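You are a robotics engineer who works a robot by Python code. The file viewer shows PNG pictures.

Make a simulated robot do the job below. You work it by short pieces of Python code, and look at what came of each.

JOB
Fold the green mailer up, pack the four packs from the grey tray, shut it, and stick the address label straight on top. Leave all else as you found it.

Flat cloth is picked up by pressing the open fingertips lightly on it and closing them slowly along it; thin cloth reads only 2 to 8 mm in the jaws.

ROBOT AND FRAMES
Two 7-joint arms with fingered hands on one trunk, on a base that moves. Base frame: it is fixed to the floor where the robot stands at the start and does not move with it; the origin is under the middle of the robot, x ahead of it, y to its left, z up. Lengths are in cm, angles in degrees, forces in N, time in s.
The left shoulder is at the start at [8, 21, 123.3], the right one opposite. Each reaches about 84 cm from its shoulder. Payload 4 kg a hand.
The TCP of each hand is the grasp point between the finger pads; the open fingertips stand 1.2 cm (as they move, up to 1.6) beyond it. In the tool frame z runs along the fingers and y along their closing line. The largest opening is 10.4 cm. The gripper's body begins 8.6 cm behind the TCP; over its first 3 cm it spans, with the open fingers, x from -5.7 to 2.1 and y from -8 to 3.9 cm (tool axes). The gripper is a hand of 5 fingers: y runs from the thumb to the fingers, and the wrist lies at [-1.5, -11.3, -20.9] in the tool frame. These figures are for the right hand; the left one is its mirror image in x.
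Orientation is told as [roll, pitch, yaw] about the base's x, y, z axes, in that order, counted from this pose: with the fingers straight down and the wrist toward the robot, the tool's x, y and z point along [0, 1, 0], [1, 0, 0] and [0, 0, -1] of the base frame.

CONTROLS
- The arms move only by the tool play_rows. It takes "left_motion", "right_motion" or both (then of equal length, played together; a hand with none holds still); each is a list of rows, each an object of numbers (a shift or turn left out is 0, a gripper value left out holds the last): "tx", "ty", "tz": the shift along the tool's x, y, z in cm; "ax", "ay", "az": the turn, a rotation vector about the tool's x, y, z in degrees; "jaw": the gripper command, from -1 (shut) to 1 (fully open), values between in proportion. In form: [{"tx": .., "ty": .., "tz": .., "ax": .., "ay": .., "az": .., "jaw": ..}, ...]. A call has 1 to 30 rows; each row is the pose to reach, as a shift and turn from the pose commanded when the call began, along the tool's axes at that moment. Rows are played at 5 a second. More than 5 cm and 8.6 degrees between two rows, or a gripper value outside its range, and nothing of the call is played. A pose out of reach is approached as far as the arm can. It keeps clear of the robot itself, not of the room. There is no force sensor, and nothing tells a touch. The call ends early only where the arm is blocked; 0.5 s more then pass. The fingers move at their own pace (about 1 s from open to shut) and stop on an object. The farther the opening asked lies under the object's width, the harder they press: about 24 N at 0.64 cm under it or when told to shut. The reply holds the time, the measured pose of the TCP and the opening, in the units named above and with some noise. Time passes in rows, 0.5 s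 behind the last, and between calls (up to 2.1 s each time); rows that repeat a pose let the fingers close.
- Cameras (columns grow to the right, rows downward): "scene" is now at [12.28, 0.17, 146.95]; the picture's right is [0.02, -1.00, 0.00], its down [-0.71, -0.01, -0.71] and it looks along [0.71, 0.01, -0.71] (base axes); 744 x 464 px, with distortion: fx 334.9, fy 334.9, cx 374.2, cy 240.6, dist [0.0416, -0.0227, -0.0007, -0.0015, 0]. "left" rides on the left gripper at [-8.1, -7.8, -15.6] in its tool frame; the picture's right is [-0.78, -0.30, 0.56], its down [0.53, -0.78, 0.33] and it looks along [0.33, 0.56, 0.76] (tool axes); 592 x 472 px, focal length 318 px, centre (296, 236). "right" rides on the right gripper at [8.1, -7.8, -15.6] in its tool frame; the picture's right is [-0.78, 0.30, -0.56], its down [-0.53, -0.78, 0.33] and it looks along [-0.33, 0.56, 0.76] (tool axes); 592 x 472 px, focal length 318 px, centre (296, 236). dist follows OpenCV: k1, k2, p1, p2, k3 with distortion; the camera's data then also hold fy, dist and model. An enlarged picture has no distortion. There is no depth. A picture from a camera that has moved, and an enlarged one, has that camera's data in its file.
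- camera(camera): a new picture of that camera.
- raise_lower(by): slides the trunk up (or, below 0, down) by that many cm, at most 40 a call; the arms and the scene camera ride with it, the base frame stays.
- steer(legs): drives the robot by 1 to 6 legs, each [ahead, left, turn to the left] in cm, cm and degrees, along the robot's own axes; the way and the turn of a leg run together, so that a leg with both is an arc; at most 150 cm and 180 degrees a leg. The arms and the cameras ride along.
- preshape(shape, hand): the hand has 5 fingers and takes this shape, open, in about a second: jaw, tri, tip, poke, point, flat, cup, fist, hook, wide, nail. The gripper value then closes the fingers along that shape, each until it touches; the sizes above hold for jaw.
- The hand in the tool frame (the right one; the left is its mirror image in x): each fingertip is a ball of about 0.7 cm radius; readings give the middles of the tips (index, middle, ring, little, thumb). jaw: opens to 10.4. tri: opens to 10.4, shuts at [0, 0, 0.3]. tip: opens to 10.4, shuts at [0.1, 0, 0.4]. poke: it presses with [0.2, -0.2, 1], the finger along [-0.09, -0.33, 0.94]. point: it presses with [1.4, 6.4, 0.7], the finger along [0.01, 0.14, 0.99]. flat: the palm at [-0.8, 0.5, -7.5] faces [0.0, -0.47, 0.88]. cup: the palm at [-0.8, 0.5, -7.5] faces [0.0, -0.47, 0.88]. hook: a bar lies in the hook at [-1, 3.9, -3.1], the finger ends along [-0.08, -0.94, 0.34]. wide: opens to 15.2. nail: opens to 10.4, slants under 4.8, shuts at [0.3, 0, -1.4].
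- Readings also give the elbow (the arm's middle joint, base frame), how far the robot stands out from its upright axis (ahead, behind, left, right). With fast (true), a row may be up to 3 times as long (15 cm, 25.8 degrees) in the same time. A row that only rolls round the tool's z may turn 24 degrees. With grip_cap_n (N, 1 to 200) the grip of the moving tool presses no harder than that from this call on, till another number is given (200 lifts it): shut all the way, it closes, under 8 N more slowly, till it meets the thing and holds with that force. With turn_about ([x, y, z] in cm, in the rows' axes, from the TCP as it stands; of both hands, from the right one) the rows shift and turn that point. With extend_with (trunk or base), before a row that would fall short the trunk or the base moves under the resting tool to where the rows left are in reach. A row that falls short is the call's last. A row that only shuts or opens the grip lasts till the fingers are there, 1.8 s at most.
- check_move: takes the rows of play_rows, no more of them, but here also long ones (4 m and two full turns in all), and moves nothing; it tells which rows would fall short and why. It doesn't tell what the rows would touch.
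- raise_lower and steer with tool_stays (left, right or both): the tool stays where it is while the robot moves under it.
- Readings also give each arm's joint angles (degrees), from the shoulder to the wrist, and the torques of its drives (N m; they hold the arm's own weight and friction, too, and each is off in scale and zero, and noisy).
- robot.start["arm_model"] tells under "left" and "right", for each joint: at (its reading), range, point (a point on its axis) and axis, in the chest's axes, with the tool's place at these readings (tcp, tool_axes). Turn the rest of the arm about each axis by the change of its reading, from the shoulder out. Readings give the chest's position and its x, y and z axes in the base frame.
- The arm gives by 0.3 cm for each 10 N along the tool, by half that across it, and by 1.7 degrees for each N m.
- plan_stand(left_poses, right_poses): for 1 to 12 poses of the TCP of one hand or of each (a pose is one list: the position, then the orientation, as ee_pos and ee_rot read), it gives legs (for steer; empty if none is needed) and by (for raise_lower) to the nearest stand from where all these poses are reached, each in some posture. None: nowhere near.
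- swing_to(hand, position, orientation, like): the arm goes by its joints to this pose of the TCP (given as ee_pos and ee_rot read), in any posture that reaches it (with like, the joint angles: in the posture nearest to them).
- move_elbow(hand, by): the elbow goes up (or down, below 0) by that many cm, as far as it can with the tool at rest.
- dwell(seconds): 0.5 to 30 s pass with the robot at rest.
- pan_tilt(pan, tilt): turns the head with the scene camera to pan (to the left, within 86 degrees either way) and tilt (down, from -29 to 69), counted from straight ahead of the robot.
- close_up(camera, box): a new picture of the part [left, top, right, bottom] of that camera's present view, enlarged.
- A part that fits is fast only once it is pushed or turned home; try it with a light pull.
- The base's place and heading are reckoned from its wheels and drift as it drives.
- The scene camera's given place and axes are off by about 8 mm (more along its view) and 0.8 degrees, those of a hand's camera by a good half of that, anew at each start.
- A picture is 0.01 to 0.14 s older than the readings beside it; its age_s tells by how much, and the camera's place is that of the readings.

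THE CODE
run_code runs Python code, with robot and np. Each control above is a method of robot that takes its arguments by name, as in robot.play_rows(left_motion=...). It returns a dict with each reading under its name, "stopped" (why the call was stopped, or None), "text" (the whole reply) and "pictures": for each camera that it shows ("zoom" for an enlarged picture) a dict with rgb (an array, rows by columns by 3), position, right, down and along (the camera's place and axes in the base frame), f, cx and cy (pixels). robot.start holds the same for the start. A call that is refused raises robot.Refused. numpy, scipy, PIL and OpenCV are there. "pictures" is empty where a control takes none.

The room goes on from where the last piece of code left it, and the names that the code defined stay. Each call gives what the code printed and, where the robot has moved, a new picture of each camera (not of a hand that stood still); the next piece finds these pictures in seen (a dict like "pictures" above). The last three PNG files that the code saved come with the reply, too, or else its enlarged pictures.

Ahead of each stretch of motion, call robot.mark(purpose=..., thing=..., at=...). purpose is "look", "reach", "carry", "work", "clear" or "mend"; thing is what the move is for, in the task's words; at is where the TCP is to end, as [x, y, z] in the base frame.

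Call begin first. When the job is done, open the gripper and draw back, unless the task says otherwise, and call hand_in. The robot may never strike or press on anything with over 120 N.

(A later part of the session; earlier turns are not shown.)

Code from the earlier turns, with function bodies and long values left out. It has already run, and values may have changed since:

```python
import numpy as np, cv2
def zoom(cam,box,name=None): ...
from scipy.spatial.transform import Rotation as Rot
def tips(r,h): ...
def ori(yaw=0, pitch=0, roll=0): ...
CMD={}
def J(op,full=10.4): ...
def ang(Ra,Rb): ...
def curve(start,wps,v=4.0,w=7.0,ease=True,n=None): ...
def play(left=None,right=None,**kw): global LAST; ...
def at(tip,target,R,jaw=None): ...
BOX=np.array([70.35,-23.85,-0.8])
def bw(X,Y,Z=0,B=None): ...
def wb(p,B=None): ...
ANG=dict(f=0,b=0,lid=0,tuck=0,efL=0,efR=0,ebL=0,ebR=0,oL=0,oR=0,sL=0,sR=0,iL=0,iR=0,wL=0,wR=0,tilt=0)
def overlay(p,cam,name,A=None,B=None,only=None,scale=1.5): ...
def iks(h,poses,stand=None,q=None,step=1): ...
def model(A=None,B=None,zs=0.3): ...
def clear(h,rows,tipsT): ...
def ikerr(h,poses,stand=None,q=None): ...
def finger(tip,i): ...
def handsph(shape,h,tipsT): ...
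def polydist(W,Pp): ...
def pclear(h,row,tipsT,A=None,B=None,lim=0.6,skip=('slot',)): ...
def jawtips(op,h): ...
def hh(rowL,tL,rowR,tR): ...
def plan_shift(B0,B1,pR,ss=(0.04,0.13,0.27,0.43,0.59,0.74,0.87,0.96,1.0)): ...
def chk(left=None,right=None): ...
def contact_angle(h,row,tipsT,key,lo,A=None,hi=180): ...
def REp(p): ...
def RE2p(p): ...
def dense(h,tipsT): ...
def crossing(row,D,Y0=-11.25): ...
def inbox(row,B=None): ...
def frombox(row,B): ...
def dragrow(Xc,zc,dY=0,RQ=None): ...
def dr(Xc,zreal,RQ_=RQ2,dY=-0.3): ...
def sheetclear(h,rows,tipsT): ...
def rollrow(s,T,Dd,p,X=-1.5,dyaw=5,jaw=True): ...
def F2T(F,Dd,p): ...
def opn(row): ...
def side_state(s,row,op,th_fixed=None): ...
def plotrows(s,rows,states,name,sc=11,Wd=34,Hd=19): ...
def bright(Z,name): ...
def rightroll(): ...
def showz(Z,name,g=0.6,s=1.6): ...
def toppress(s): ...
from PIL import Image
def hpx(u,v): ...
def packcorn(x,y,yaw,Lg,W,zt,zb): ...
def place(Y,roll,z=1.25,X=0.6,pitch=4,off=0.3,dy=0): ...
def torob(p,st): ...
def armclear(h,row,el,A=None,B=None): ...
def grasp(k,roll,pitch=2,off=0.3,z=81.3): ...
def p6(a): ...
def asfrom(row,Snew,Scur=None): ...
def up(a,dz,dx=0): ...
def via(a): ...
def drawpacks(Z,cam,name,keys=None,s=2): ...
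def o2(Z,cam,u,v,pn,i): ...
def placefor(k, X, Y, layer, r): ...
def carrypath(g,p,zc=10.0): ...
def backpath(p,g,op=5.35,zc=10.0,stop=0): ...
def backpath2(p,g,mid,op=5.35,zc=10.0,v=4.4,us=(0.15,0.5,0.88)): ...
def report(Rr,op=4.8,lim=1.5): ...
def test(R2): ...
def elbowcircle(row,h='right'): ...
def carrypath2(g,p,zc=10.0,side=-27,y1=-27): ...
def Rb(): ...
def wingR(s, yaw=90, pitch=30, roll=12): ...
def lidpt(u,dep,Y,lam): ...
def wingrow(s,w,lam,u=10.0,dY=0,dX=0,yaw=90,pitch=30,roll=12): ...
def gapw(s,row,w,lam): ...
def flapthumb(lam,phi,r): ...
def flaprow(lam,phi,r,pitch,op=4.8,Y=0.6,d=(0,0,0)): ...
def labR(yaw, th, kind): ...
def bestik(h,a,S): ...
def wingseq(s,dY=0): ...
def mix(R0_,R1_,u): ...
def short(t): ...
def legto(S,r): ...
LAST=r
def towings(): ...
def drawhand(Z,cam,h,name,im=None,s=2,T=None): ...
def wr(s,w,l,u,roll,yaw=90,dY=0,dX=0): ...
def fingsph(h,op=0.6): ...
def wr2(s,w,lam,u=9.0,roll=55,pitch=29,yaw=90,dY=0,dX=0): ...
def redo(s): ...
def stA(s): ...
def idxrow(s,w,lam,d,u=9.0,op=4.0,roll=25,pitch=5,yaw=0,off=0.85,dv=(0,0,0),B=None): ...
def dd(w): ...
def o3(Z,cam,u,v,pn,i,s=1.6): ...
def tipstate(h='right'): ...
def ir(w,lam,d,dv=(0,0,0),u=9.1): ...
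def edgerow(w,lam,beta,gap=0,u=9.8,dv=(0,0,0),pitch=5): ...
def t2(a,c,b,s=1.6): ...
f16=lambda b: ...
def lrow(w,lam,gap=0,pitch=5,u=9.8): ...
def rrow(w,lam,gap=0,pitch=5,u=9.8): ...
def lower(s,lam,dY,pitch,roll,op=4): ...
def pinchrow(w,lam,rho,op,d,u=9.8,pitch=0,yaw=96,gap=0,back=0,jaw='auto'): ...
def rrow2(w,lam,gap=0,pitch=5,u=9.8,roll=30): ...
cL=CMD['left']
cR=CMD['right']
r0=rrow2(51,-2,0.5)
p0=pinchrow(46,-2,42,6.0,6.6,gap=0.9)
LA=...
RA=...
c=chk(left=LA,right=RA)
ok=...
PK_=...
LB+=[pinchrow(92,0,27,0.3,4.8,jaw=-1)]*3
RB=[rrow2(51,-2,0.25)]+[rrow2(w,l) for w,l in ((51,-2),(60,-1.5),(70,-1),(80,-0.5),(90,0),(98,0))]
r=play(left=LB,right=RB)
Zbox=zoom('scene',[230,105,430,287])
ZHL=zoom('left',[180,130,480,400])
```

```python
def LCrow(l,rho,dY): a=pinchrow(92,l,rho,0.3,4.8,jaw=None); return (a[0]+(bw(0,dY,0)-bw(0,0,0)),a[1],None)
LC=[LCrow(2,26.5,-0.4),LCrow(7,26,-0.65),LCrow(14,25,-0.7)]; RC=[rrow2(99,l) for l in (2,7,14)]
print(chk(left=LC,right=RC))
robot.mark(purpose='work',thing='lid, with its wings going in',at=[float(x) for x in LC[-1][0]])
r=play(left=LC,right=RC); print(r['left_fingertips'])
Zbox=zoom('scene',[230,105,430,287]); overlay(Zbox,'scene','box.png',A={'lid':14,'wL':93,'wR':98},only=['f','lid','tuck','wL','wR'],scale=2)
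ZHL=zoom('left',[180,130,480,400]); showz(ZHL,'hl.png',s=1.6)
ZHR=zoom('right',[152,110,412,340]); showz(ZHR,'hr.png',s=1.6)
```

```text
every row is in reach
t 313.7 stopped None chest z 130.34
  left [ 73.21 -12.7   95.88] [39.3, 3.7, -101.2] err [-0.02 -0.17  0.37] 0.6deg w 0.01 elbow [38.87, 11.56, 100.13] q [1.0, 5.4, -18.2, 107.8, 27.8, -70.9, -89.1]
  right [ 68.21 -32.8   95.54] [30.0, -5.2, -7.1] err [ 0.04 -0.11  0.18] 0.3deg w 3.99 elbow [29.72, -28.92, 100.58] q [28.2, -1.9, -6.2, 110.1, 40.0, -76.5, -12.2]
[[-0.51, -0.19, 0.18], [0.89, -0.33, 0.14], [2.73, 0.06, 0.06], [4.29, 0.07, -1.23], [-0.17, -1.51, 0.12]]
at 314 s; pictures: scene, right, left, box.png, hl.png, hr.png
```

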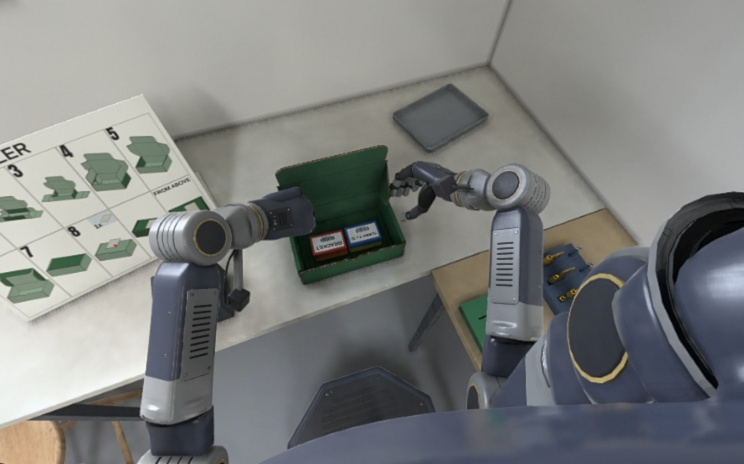

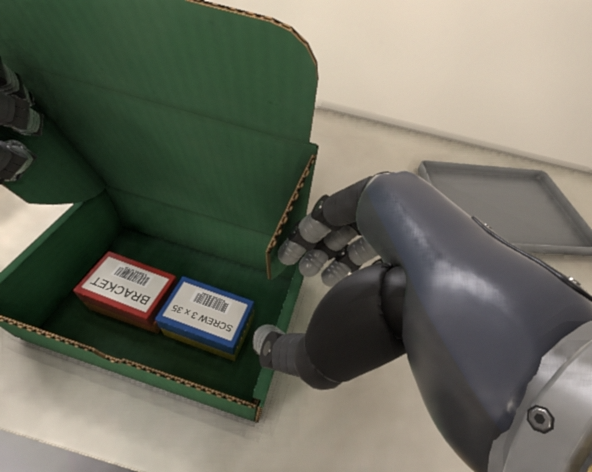

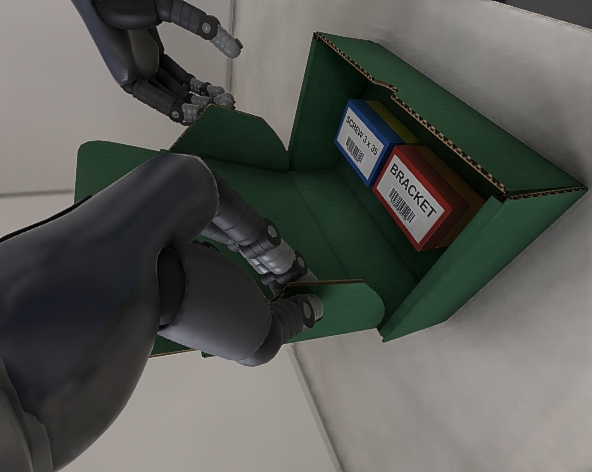

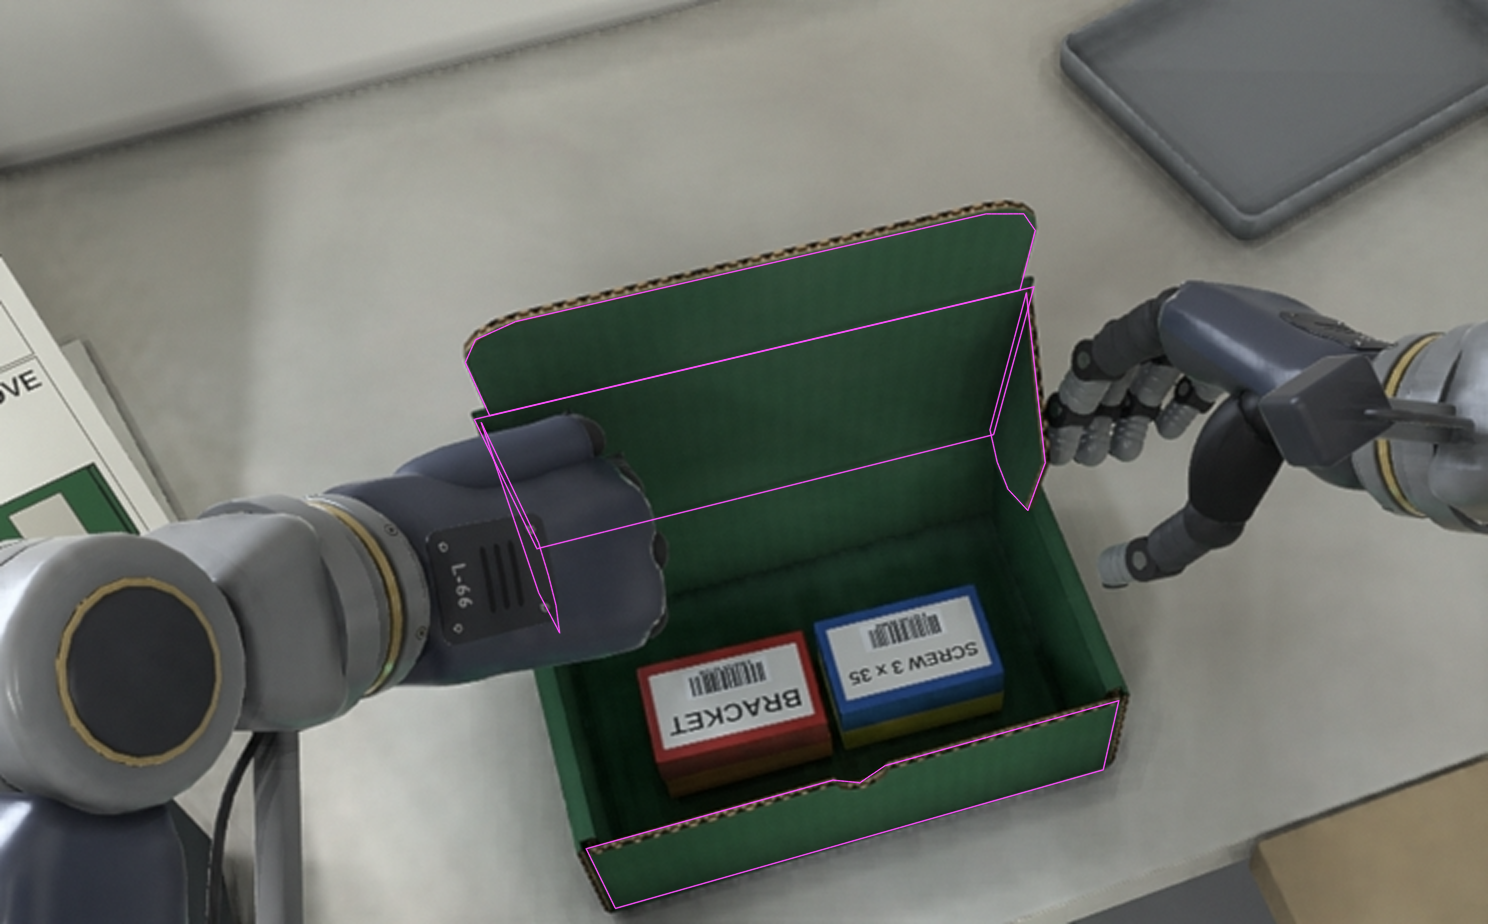

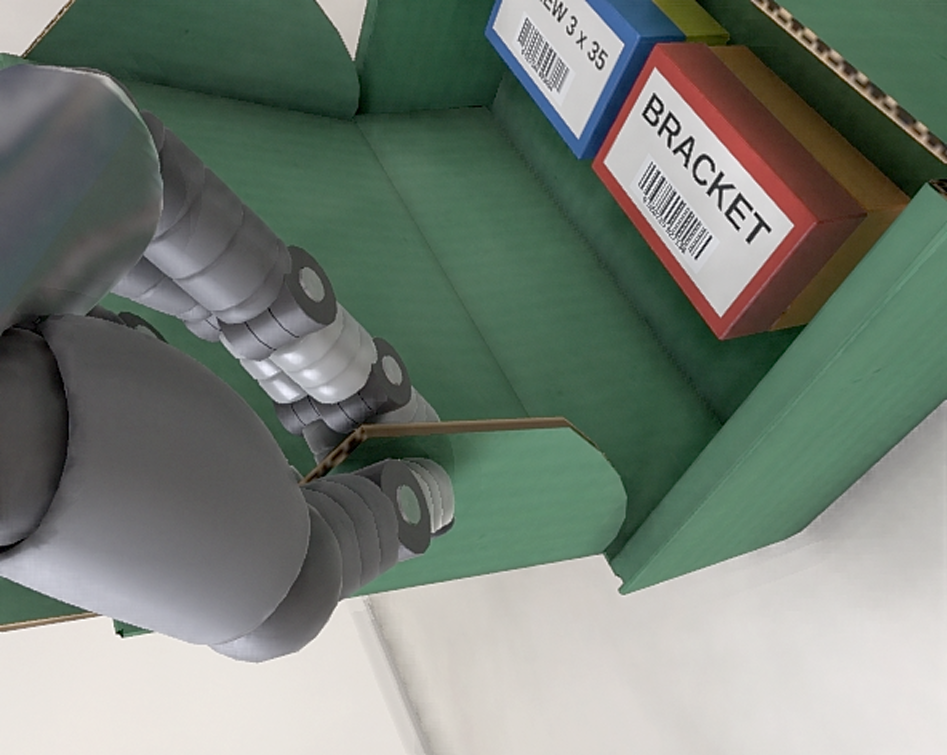

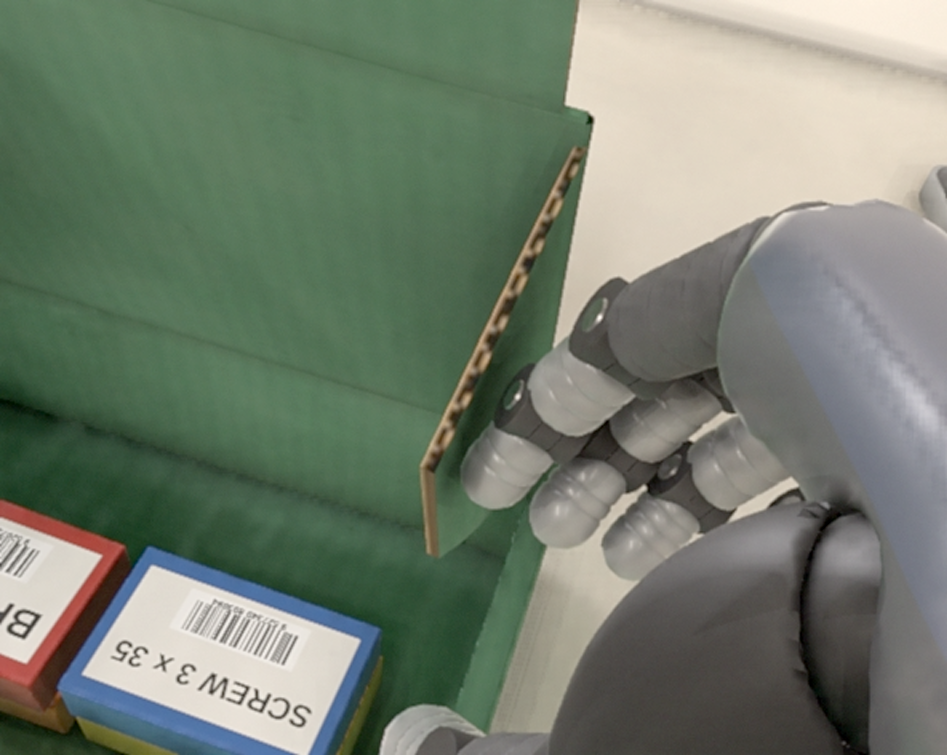

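```python
ls=[(19,24.5),(25,24),(31,23),(37,22),(43,21),(48,20),(51,19.5)]
LC=[LCrow(l,rho,-0.75) for l,rho in ls]; RC=[rrow2(98,l-1,roll=30+3*l/50,pitch=4) for l,rho in ls]
c=chk(left=LC,right=RC); print(c); print(pclear('left',LC[-1],jawtips(0,'left'),A={'lid':50,'wL':93},lim=1.3,skip=('slot','base','e')),pclear('right',RC[-1],jawtips(4,'right'),A={'lid':50,'wR':98},lim=1.3,skip=('slot','base','e')))
if 'every' in c:
    r=play(left=LC,right=RC); print(r['left_fingertips'])
    Zbox=zoom('scene',[230,125,430,307]); overlay(Zbox,'scene','box.png',A={'lid':50,'wL':93,'wR':98},only=['f','lid','tuck','wL','wR'],scale=2)
```

```text
every row is in reach
['f:f0.1 1.0', 'lid:tip3 1.0', 'wL:th0.0 -0.7'] ['lid:f0.1 1.1', 'wR:tip0 -0.2', 'oR:tip1 0.7', 'iR:tip1 0.9']
t 315.5 stopped None chest z 130.34
  left [ 69.49 -12.3   89.99] [70.7, 5.4, -98.8] err [-0.11 -0.16  0.57] 0.4deg w 0.0 elbow [26.47, 16.18, 102.77] q [-15.2, -21.3, -7.8, 100.1, 57.8, -16.3, -147.2]
  right [ 64.66 -32.59  89.39] [32.9, -4.2, -6.9] err [-0.01 -0.23 -0.15] 0.3deg w 4.03 elbow [26.37, -26.05, 101.25] q [30.4, -10.2, -2.6, 104.4, 46.5, -71.8, -24.9]
[[-0.51, -0.19, 0.18], [0.78, -0.45, 0.22], [2.73, 0.06, 0.06], [4.29, 0.07, -1.23], [-0.17, -1.51, 0.12]]
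at 316 s; pictures: scene, right, left, box.png
```

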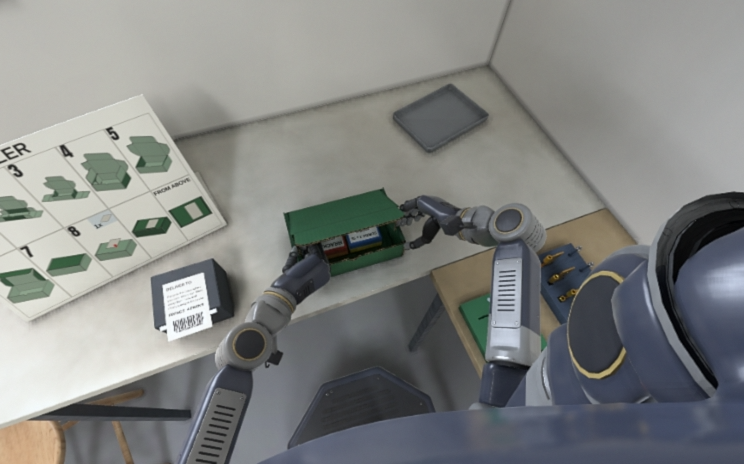

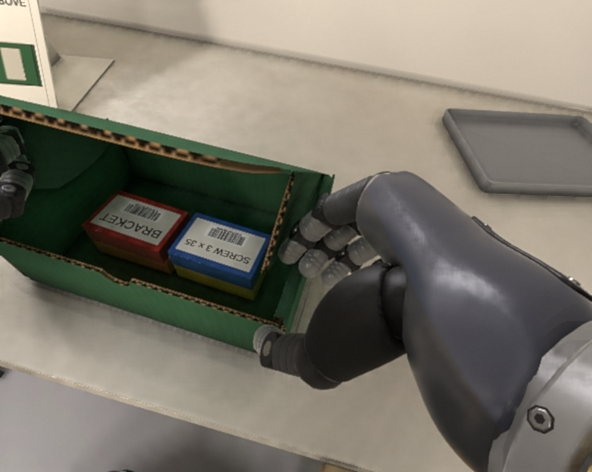

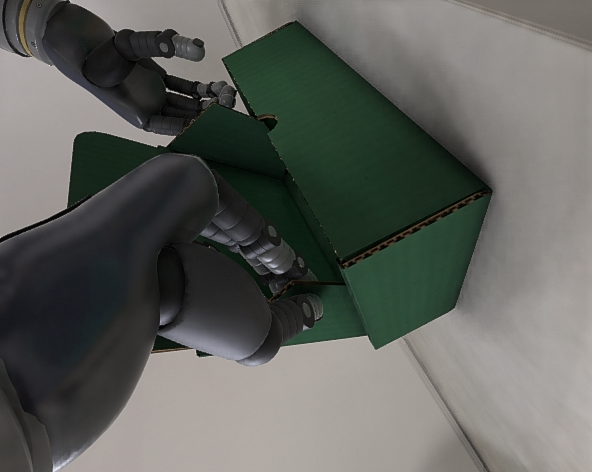

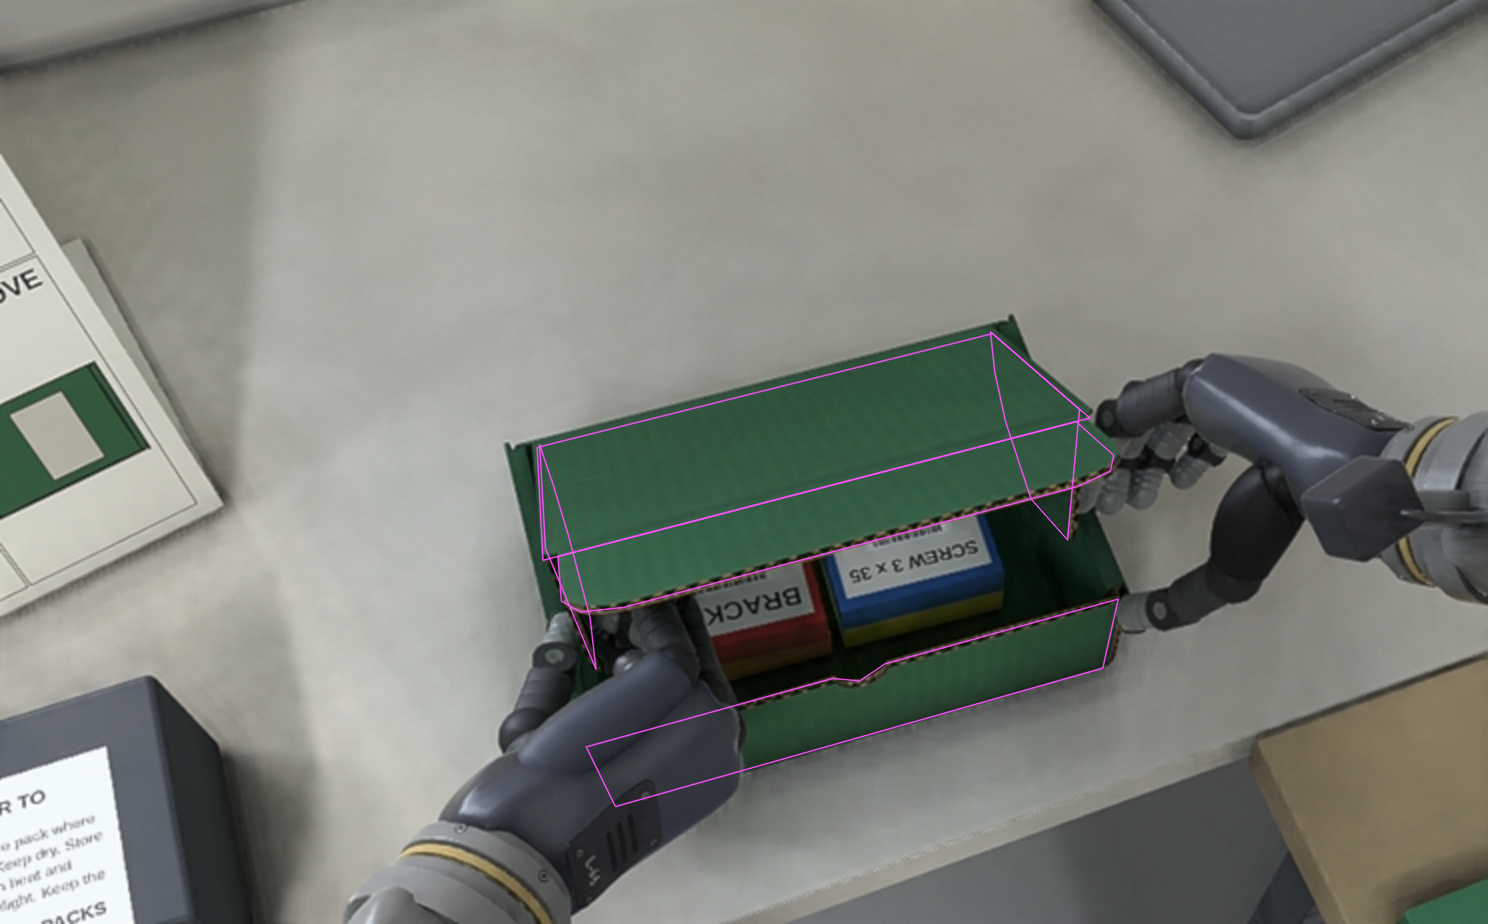

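```python
ANG.update(lid=49,wL=92,wR=95,tuck=0)
Z1=zoom('scene',[350,180,420,260]); overlay(Z1,'scene','r.png',only=['f','lid','tuck','wR','oR'],scale=2)
ZHR=zoom('right',[100,110,360,340]); overlay(ZHR,'right','hr.png',only=['f','lid','tuck','wR','oR'],scale=1.6)
ZHL=zoom('left',[60,60,420,380]); overlay(ZHL,'left','hl.png',only=['f','lid','tuck','wR','wL','oL'],scale=1.6)
```

```text
at 316 s; pictures: r.png, hr.png, hl.png
```

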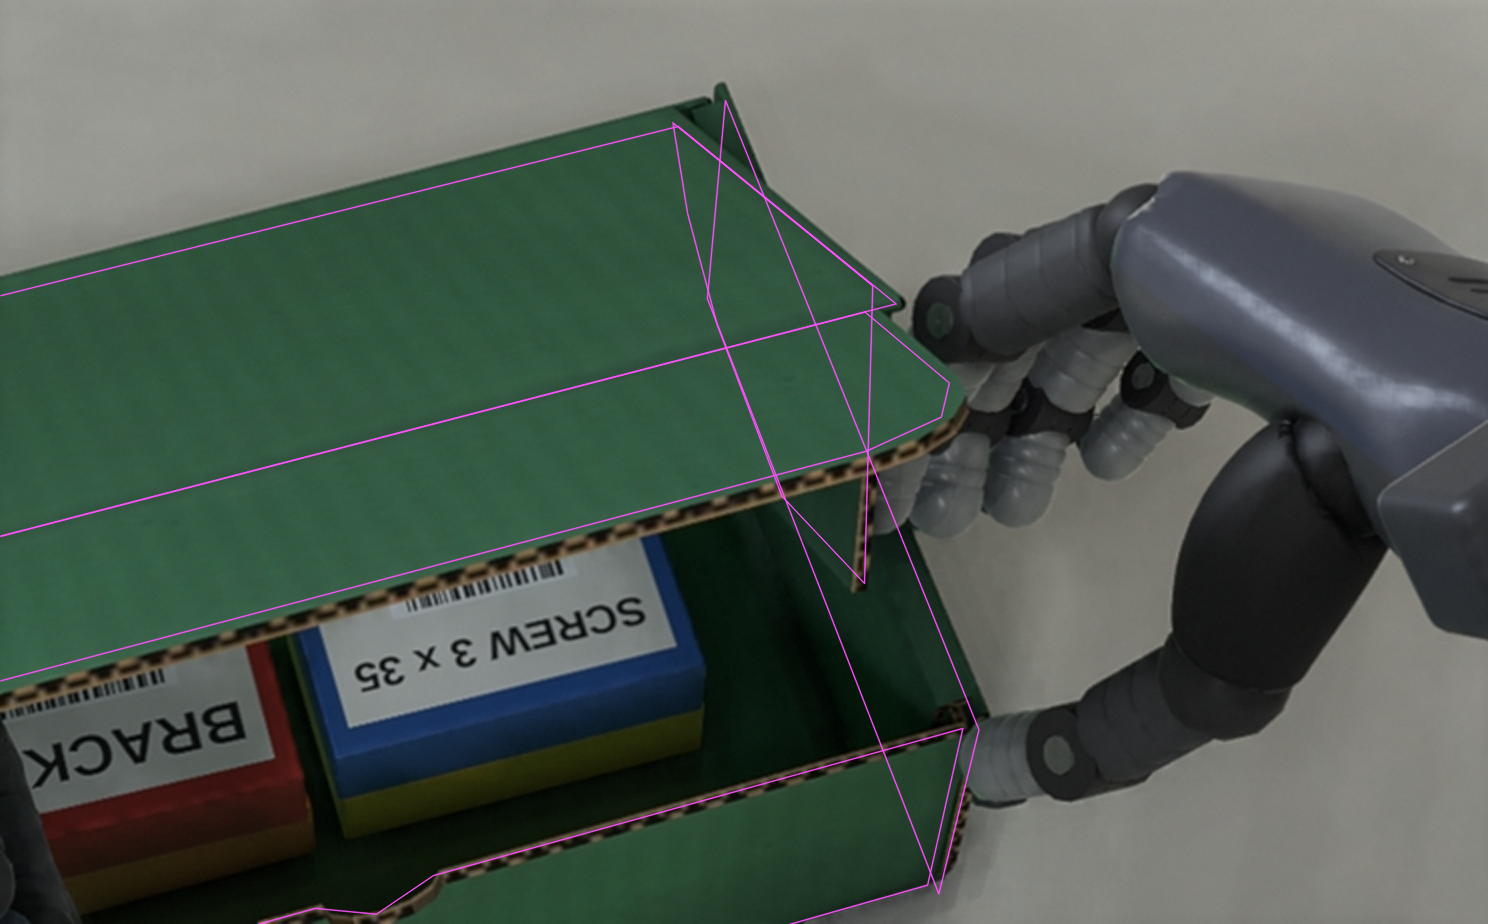

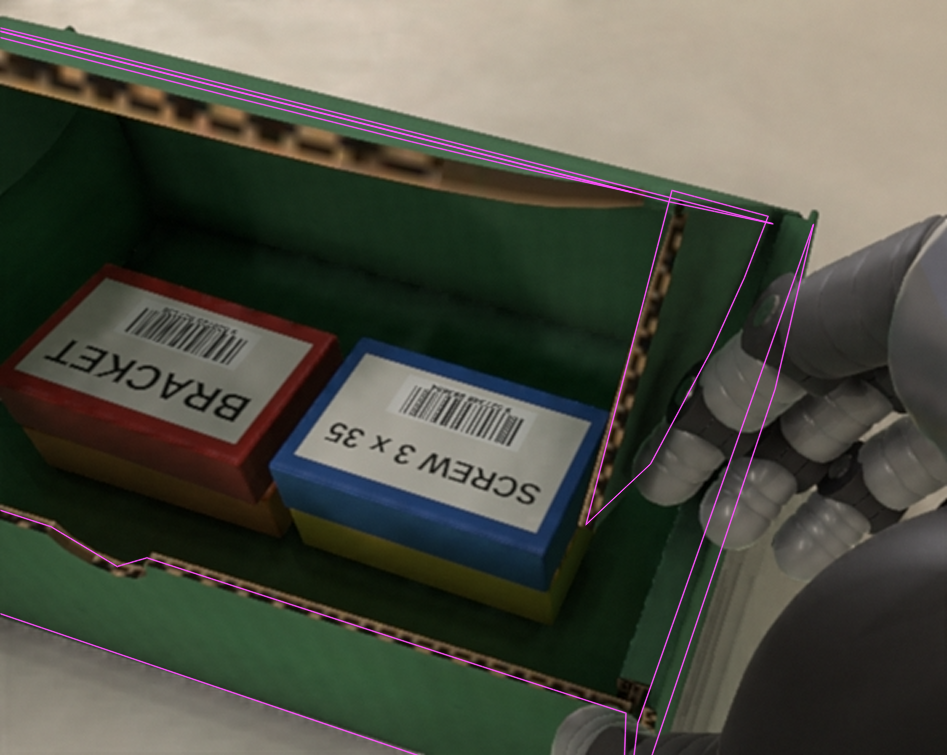

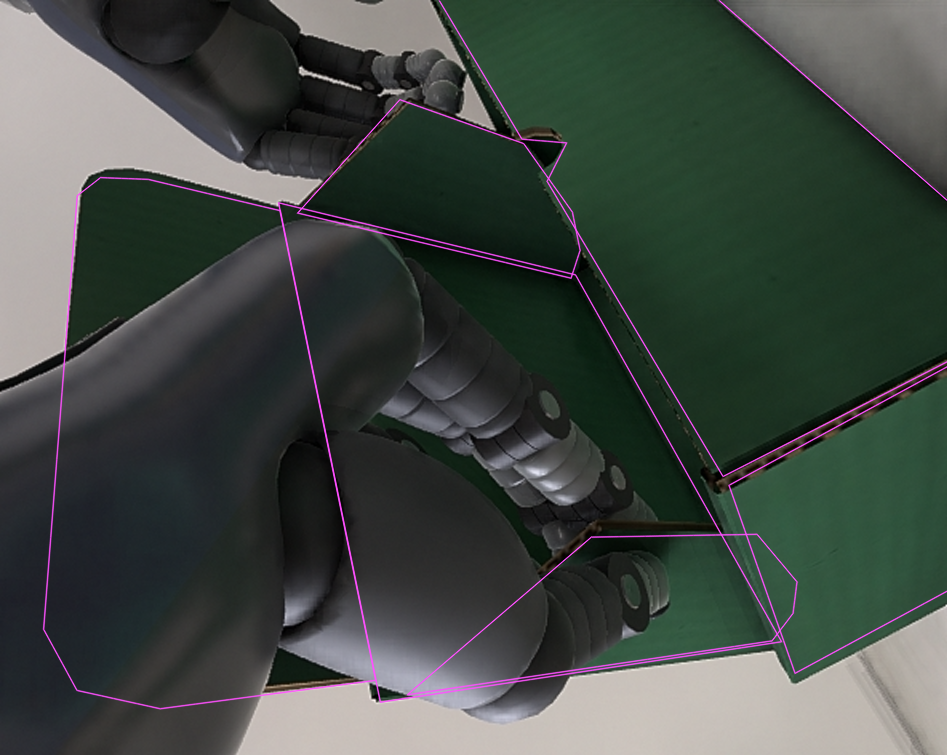

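```python
Z=zoom('scene',[230,125,430,307]); showz(Z,'z1.png',s=1.6)
pl=robot.camera(camera='left')['pictures']['left']; pr_=robot.camera(camera='right')['pictures']['right']
Image.fromarray(np.hstack([np.asarray(pl['rgb']),np.asarray(pr_['rgb'])]).astype(np.uint8)).save('z2.png')
ps=robot.camera(camera='scene'); Image.fromarray(np.asarray(ps['pictures']['scene']['rgb']).astype(np.uint8)).resize((1488,928)).save('z3.png')
print(ps['text'])
```

```text
taken
at 316 s; pictures: z1.png, z2.png, z3.png
```

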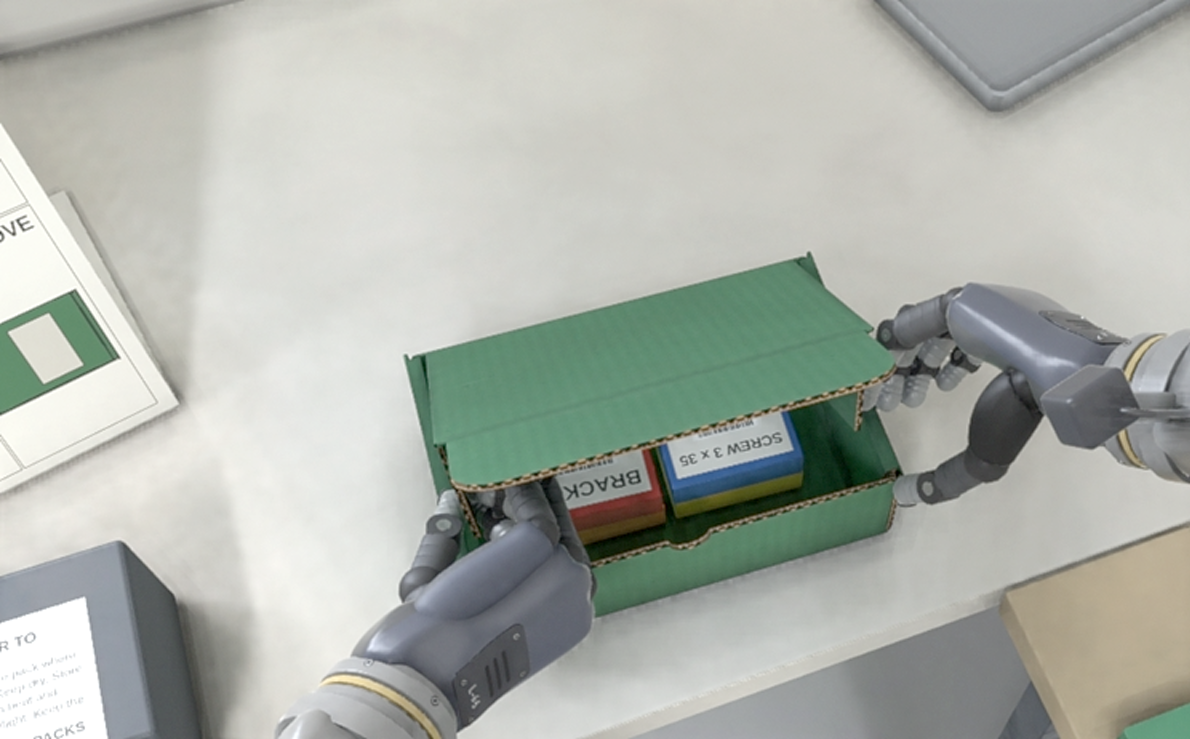

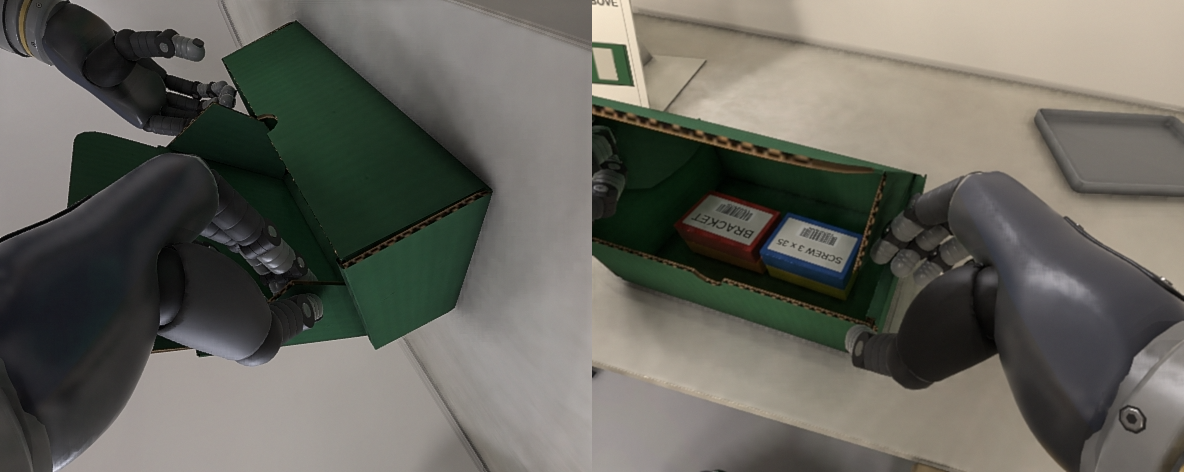

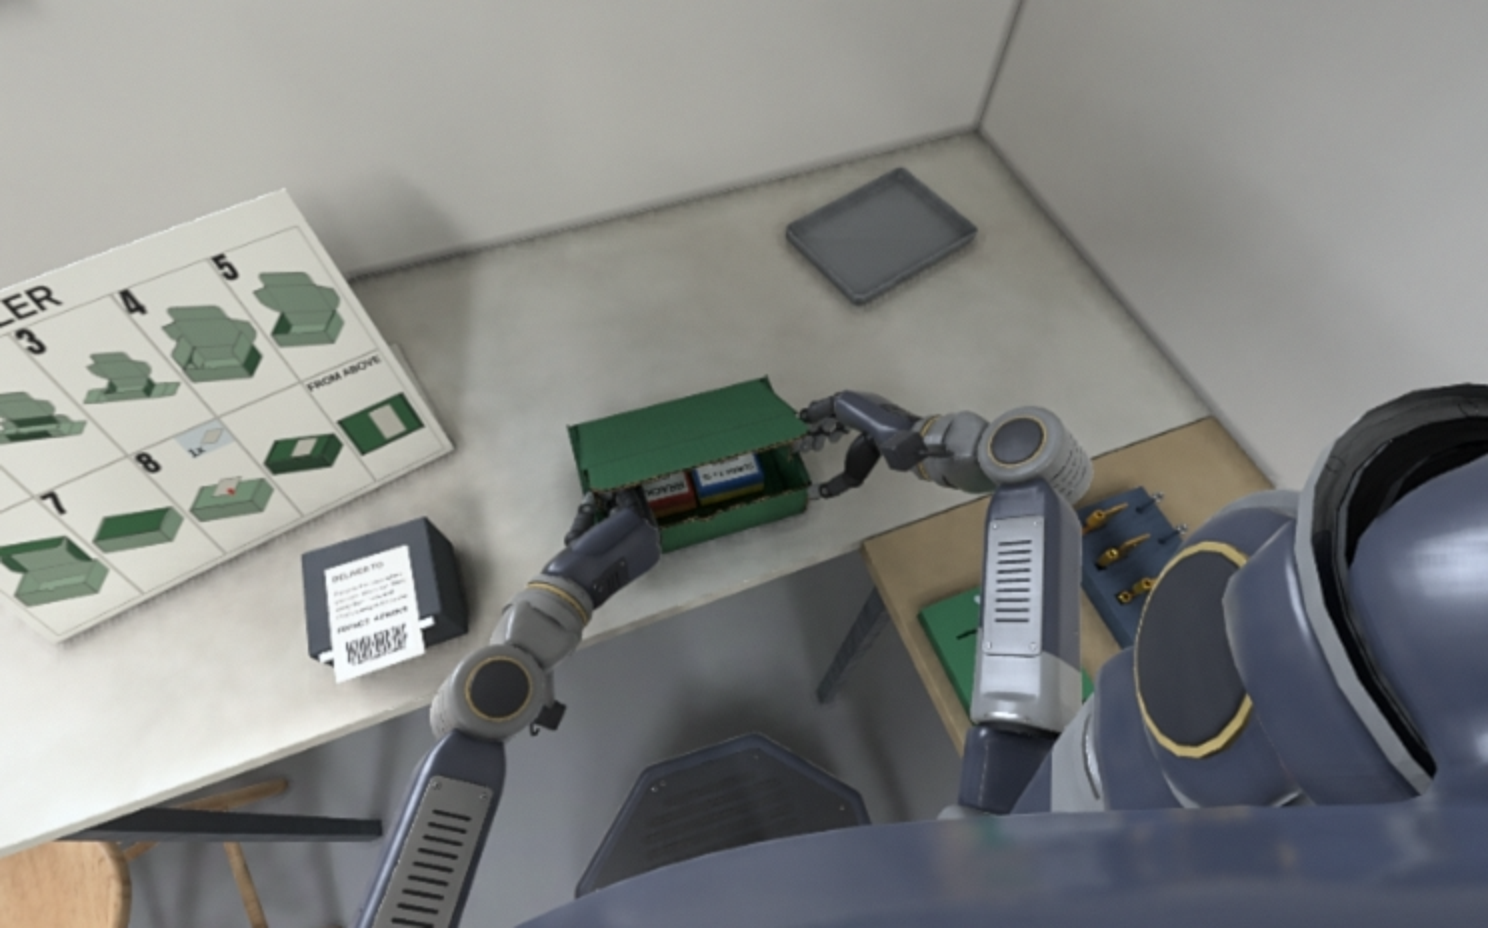

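```python
A0={'lid':49,'tuck':0,'wL':92,'wR':95}
def lidrow(lam,u=11,Y=-6,gap=0,yaw=80,pitch=-3,op=0.8,roll=0):
    p=lidpt(u,-0.85-gap,Y,lam); return at(jawtips(op,'right')[0],bw(*p),ori(BOX[2]+yaw,pitch,roll),J(op))
print(np.round([wb(t) for t in tips(LAST,'right')],1))
print('wrist',wb(CMD['right'][0]+CMD['right'][1]@np.array([-1.5,-11.3,-20.9])))
Rs=CMD['right'][1]; Re=lidrow(49)[1]
w1=at(jawtips(4,'right')[0],bw(-2.8,-13.6,12.0),mix(Rs,Re,0.12),J(3))
w2=at(jawtips(2,'right')[0],bw(-0.5,-13.0,18.0),mix(Rs,Re,0.6),J(0.8))
w3=at(jawtips(0.8,'right')[0],bw(*lidpt(11,-3.3,-8,49)),mix(Rs,Re,0.95),J(0.8))
w4=lidrow(49,gap=0.05)
rowsR=curve(CMD['right'],[w1,w2,w3,w4],v=3.0,w=7)
print(len(rowsR),chk(right=rowsR))
tl=np.array(LAST['left_fingertips'])
for r_ in rowsR:
    op=(r_[2]+1)/2*10.4
    print(np.round(wb(r_[0]),1),round(op,1),pclear('right',r_,jawtips(op,'right'),A=A0,lim=1.0),hh(CMD['left'],tl,r_,jawtips(op,'right')))
```

```text
[[ -3.3 -10.7   9.6]
 [ -3.3 -12.    8.6]
 [ -3.2 -13.6   8.1]
 [ -2.9 -15.6   8.5]
 [ -8.8 -11.2   8.9]]
wrist [-18.52 -23.79  25.41]
16 every row is in reach
[ -5.9 -12.2  10.1] 3.0 ['wR:tip0 0.6'] (np.float64(16.1), 'f2.1', 'tip0')
[ -5.5 -14.3  11.2] 3.0 [] (np.float64(17.8), 'f2.1', 'tip0')
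[ -5.2 -14.8  12.4] 0.8 [] (np.float64(18.3), 'f2.1', 'tip0')
[ -4.7 -14.9  13.7] 0.8 [] (np.float64(18.3), 'f2.1', 'tip0')
[ -4.1 -14.9  14.9] 0.8 [] (np.float64(18.4), 'f2.1', 'tip0')
[ -3.4 -14.9  16.1] 0.8 [] (np.float64(18.5), 'f2.1', 'tip0')
[ -2.7 -14.9  17.1] 0.8 [] (np.float64(18.7), 'f2.1', 'f0.2')
[ -1.9 -14.8  17.8] 0.8 [] (np.float64(18.8), 'f2.1', 'f0.2')
[ -1.2 -14.8  18.1] 0.8 [] (np.float64(18.8), 'f2.1', 'f0.2')
[ -0.5 -14.4  18.1] 0.8 [] (np.float64(18.4), 'f2.1', 'f0.2')
[  0.3 -13.5  18. ] 0.8 [] (np.float64(17.6), 'f2.1', 'f0.2')
[  1.  -12.2  17.9] 0.8 [] (np.float64(16.5), 'f2.1', 'f0.2')
[  1.5 -10.8  17.7] 0.8 [] (np.float64(15.2), 'f2.1', 'f0.2')
[ 1.5 -9.3 17.4] 0.8 [] (np.float64(13.7), 'f2.1', 'f0.2')
[ 0.7 -7.9 16.4] 0.8 [] (np.float64(11.7), 'f2.1', 'f0.1')
[ 0.  -7.2 15.6] 0.8 ['lid:tip0 0.2'] (np.float64(10.5), 'f2.1', 'f0.1')
at 316 s; pictures: scene
```

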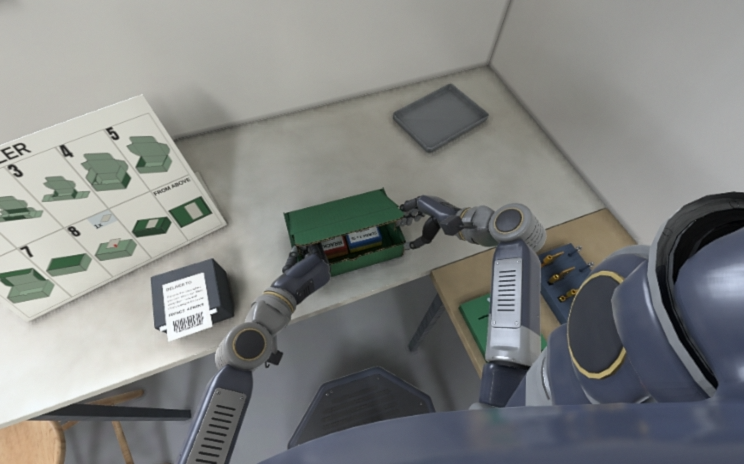

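```python
M_=model(A0)
def tolid(p,lam):
    q=wb(p);l=np.radians(lam);dx=q[0]-7.35;dz=q[2]-7.25
    return np.array([-dx*np.sin(l)+dz*np.cos(l),-dx*np.cos(l)-dz*np.sin(l),q[1]])
print(list(M_.keys()))
for k in M_:
    if k.startswith('wR') or k.startswith('tuck') or k.startswith('lid'):
        print(k,np.round([tolid(p,49) for p in M_[k]],2).tolist())
Zr=zoom('right',[170,120,370,280]); showz(Zr,'z1.png',s=1.6)
overlay(Zr,'right','z2.png',A=A0,only=['wR','lid','tuck','f','iR','oR'],scale=1.6)
Zl=zoom('left',[130,50,330,210]); 
overlay(Zl,'left','z3.png',A=A0,only=['wR','lid','tuck','iR'],scale=1.6)
```

```text
['base', 'f', 'b', 'lid', 'tuck', 'efL', 'ebL', 'wL', 'oL', 'iL', 'slotL0', 'slotL1', 'efR', 'ebR', 'wR', 'oR', 'iR', 'slotR0', 'slotR1']
lid [[0.04, 0.19, 10.45], [14.44, 0.3, 10.45], [14.44, 0.3, -10.45], [0.04, 0.19, -10.45]]
tuck [[14.44, 0.3, 9.9], [18.89, 0.34, 9.9], [20.29, 0.35, 9.3], [20.89, 0.36, 7.9], [20.89, 0.36, -7.9], [20.29, 0.35, -9.3], [18.89, 0.34, -9.9], [14.44, 0.3, -9.9]]
wR [[0.29, 0.03, -10.3], [0.78, 1.77, -10.15], [2.36, 3.68, -9.98], [6.24, 6.1, -9.77], [11.59, 6.14, -9.77], [13.69, 0.13, -10.3]]
at 316 s; pictures: z1.png, z2.png, z3.png
```

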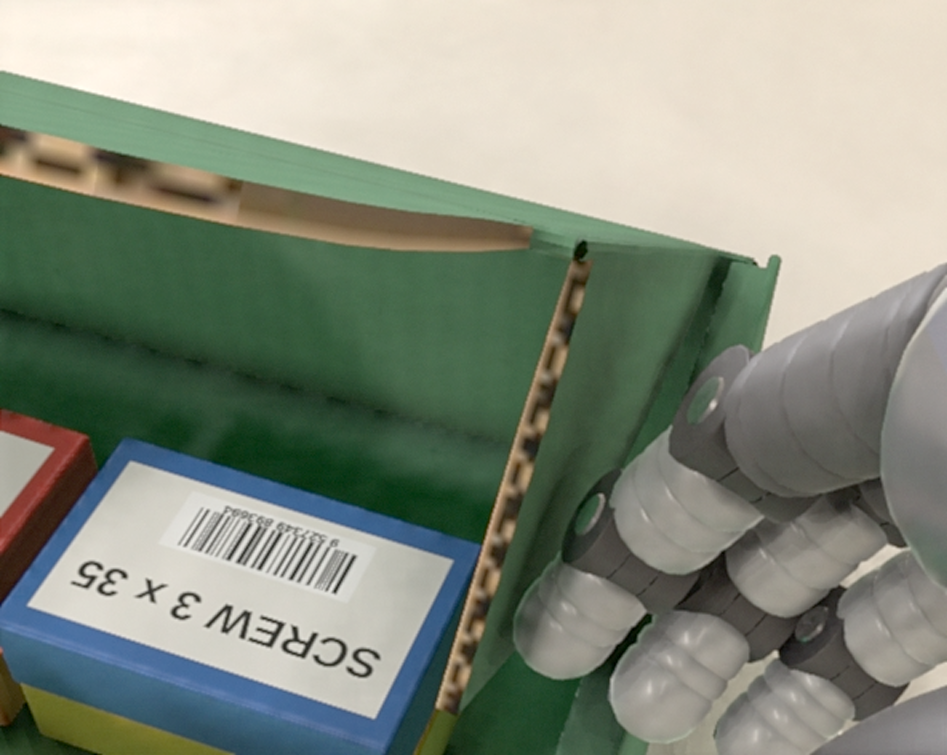

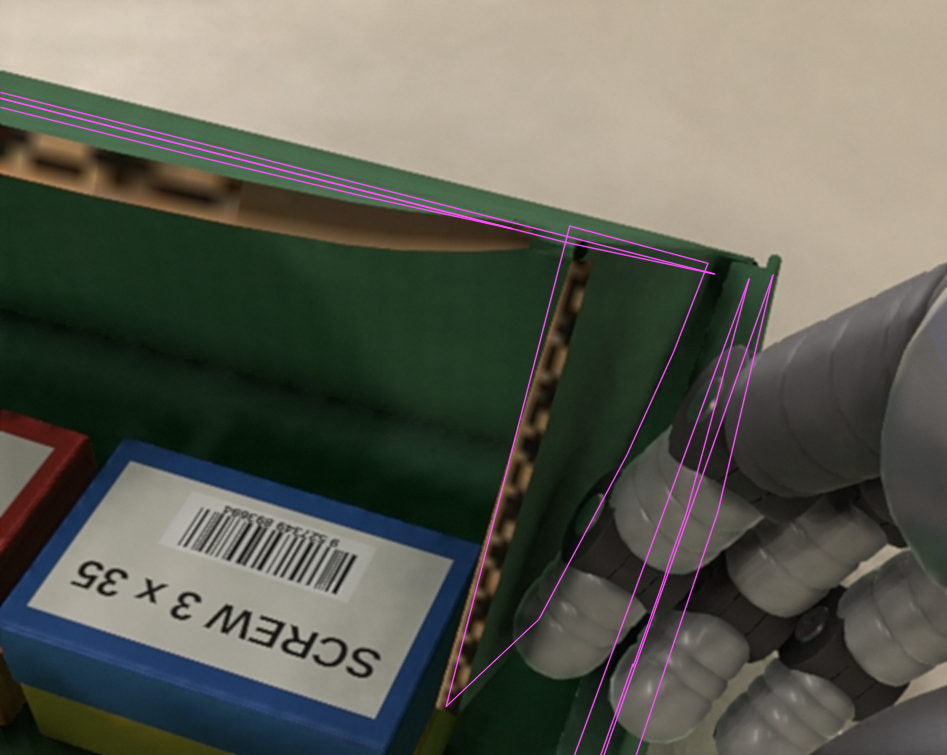

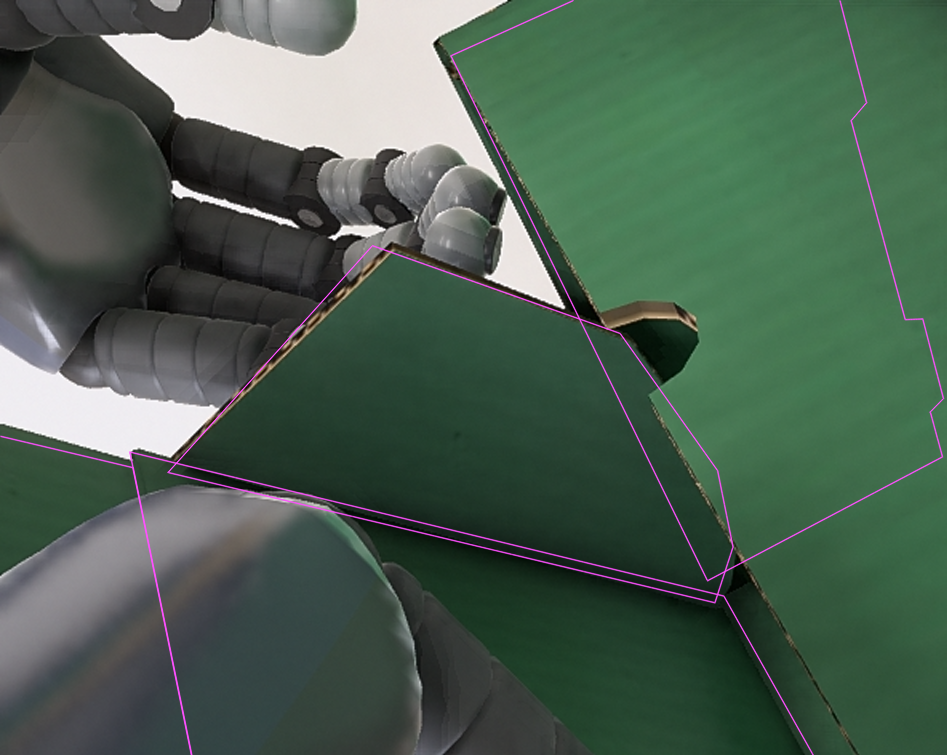

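```python
def cageR(lam,t,beta):
    l=np.radians(lam);n=np.array([np.cos(l),0,np.sin(l)]);Yh=np.array([0,1.,0]);t=np.radians(t)
    y=np.cos(t)*n+np.sin(t)*Yh;z=np.cos(t)*Yh-np.sin(t)*n;R=np.c_[np.cross(y,z),y,z]
    return Rb()@Rot.from_rotvec(-n*np.radians(beta)).as_matrix()@R
def cageop(t,D=7.9): return D/np.cos(np.radians(t))-1.5
for t,beta in [(25,35),(30,35),(30,45),(35,35),(35,45),(40,40)]:
    R=cageR(49,t,beta);op=cageop(t)
    row=at(jawtips(op,'right')[4],bw(*lidpt(10.2,7.05,-9.8,49)),R,J(op))
    T=jawtips(op,'right')@R.T+row[0]
    print(t,beta,'op',round(op,1),'turn',round(ang(R,CMD['right'][1])),np.round([tolid(p,49) for p in T],1).tolist())
    print('   ',pclear('right',row,jawtips(op,'right'),A={**A0,'wR':89},lim=0.9),pclear('right',row,jawtips(op,'right'),A={**A0,'wR':89,'tuck':90},lim=0.9)[:3])
    iks('right',[row])
```

```text
25 35 op 7.2 turn 38 [[8.5, -0.8, -6.4], [7.1, -0.8, -7.3], [5.9, -1.1, -8.6], [5.6, -1.7, -10.6], [10.2, 7.0, -9.8]]
    ['lid:tip1 0.1', 'wR:th0.1 -0.4', 'iR:th0.0 0.9'] ['lid:tip1 0.1', 'wR:th0.1 -0.4', 'iR:th0.0 0.9']
[ 69.46 -30.28  91.13] q [ 32.   5.  -3.  77.  79. -84. -63.] e 0.0 elb [ 33. -31. 100.] wrist [ 57. -49.  98.]
30 35 op 7.6 turn 37 [[8.0, -0.8, -5.6], [6.6, -0.8, -6.6], [5.4, -1.1, -7.8], [5.1, -1.8, -9.9], [10.2, 7.0, -9.8]]
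    ['lid:tip1 0.1', 'wR:th0.1 -0.5', 'iR:th0.0 0.9'] ['lid:tip1 0.1', 'wR:th0.1 -0.5', 'iR:th0.0 0.9']
[ 69.71 -29.94  90.98] q [ 32.   8.  -5.  77.  75. -84. -60.] e 0.0 elb [ 34. -32. 100.] wrist [ 58. -49. 100.]
30 45 op 7.6 turn 31 [[7.3, -0.8, -6.1], [6.1, -0.8, -7.3], [5.1, -1.1, -8.7], [5.2, -1.8, -10.8], [10.2, 7.0, -9.8]]
    ['lid:tip1 0.1', 'wR:th0.1 -0.6', 'iR:th0.0 0.9'] ['lid:tip1 0.1', 'wR:th0.1 -0.6', 'iR:th0.0 0.9']
[ 69.89 -30.19  90.8 ] q [ 29.   2.  -3.  87.  68. -76. -56.] e 0.0 elb [ 31. -30. 100.] wrist [ 56. -47. 102.]
35 35 op 8.1 turn 37 [[7.5, -0.8, -4.8], [6.1, -0.8, -5.8], [4.8, -1.1, -7.0], [4.5, -2.0, -9.0], [10.2, 7.0, -9.8]]
    ['lid:tip1 0.0', 'wR:th0.1 -0.7', 'iR:th0.0 0.9'] ['lid:tip1 0.0', 'wR:th0.1 -0.7', 'iR:th0.0 0.9']
[ 69.99 -29.56  90.8 ] q [ 32.  10.  -8.  77.  71. -85. -56.] e 0.0 elb [ 35. -33. 100.] wrist [ 60. -49. 101.]
35 45 op 8.1 turn 30 [[6.6, -0.8, -5.4], [5.5, -0.8, -6.6], [4.4, -1.1, -8.0], [4.4, -2.0, -10.1], [10.2, 7.0, -9.8]]
    ['lid:tip1 0.0', 'wR:th0.1 -0.8', 'iR:th0.0 0.9'] ['lid:tip1 0.0', 'wR:th0.1 -0.8', 'iR:th0.0 0.9']
[ 70.21 -29.87  90.58] q [ 28.   4.  -5.  87.  64. -78. -52.] e 0.0 elb [ 32. -31. 100.] wrist [ 58. -46. 103.]
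40 40 op 8.8 turn 34 [[6.3, -0.8, -4.3], [5.1, -0.8, -5.3], [3.9, -1.1, -6.6], [3.7, -2.1, -8.7], [10.2, 7.0, -9.8]]
    ['lid:tip1 0.0', 'wR:th0.1 -0.9', 'iR:th0.0 0.9'] ['lid:tip1 0.0', 'wR:th0.1 -0.9', 'iR:th0.0 0.9']
[ 70.44 -29.31  90.46] q [ 30.  10.  -9.  81.  64. -83. -50.] e 0.0 elb [ 35. -33. 100.] wrist [ 61. -47. 103.]
at 316 s; pictures: none, as the robot has not moved
```

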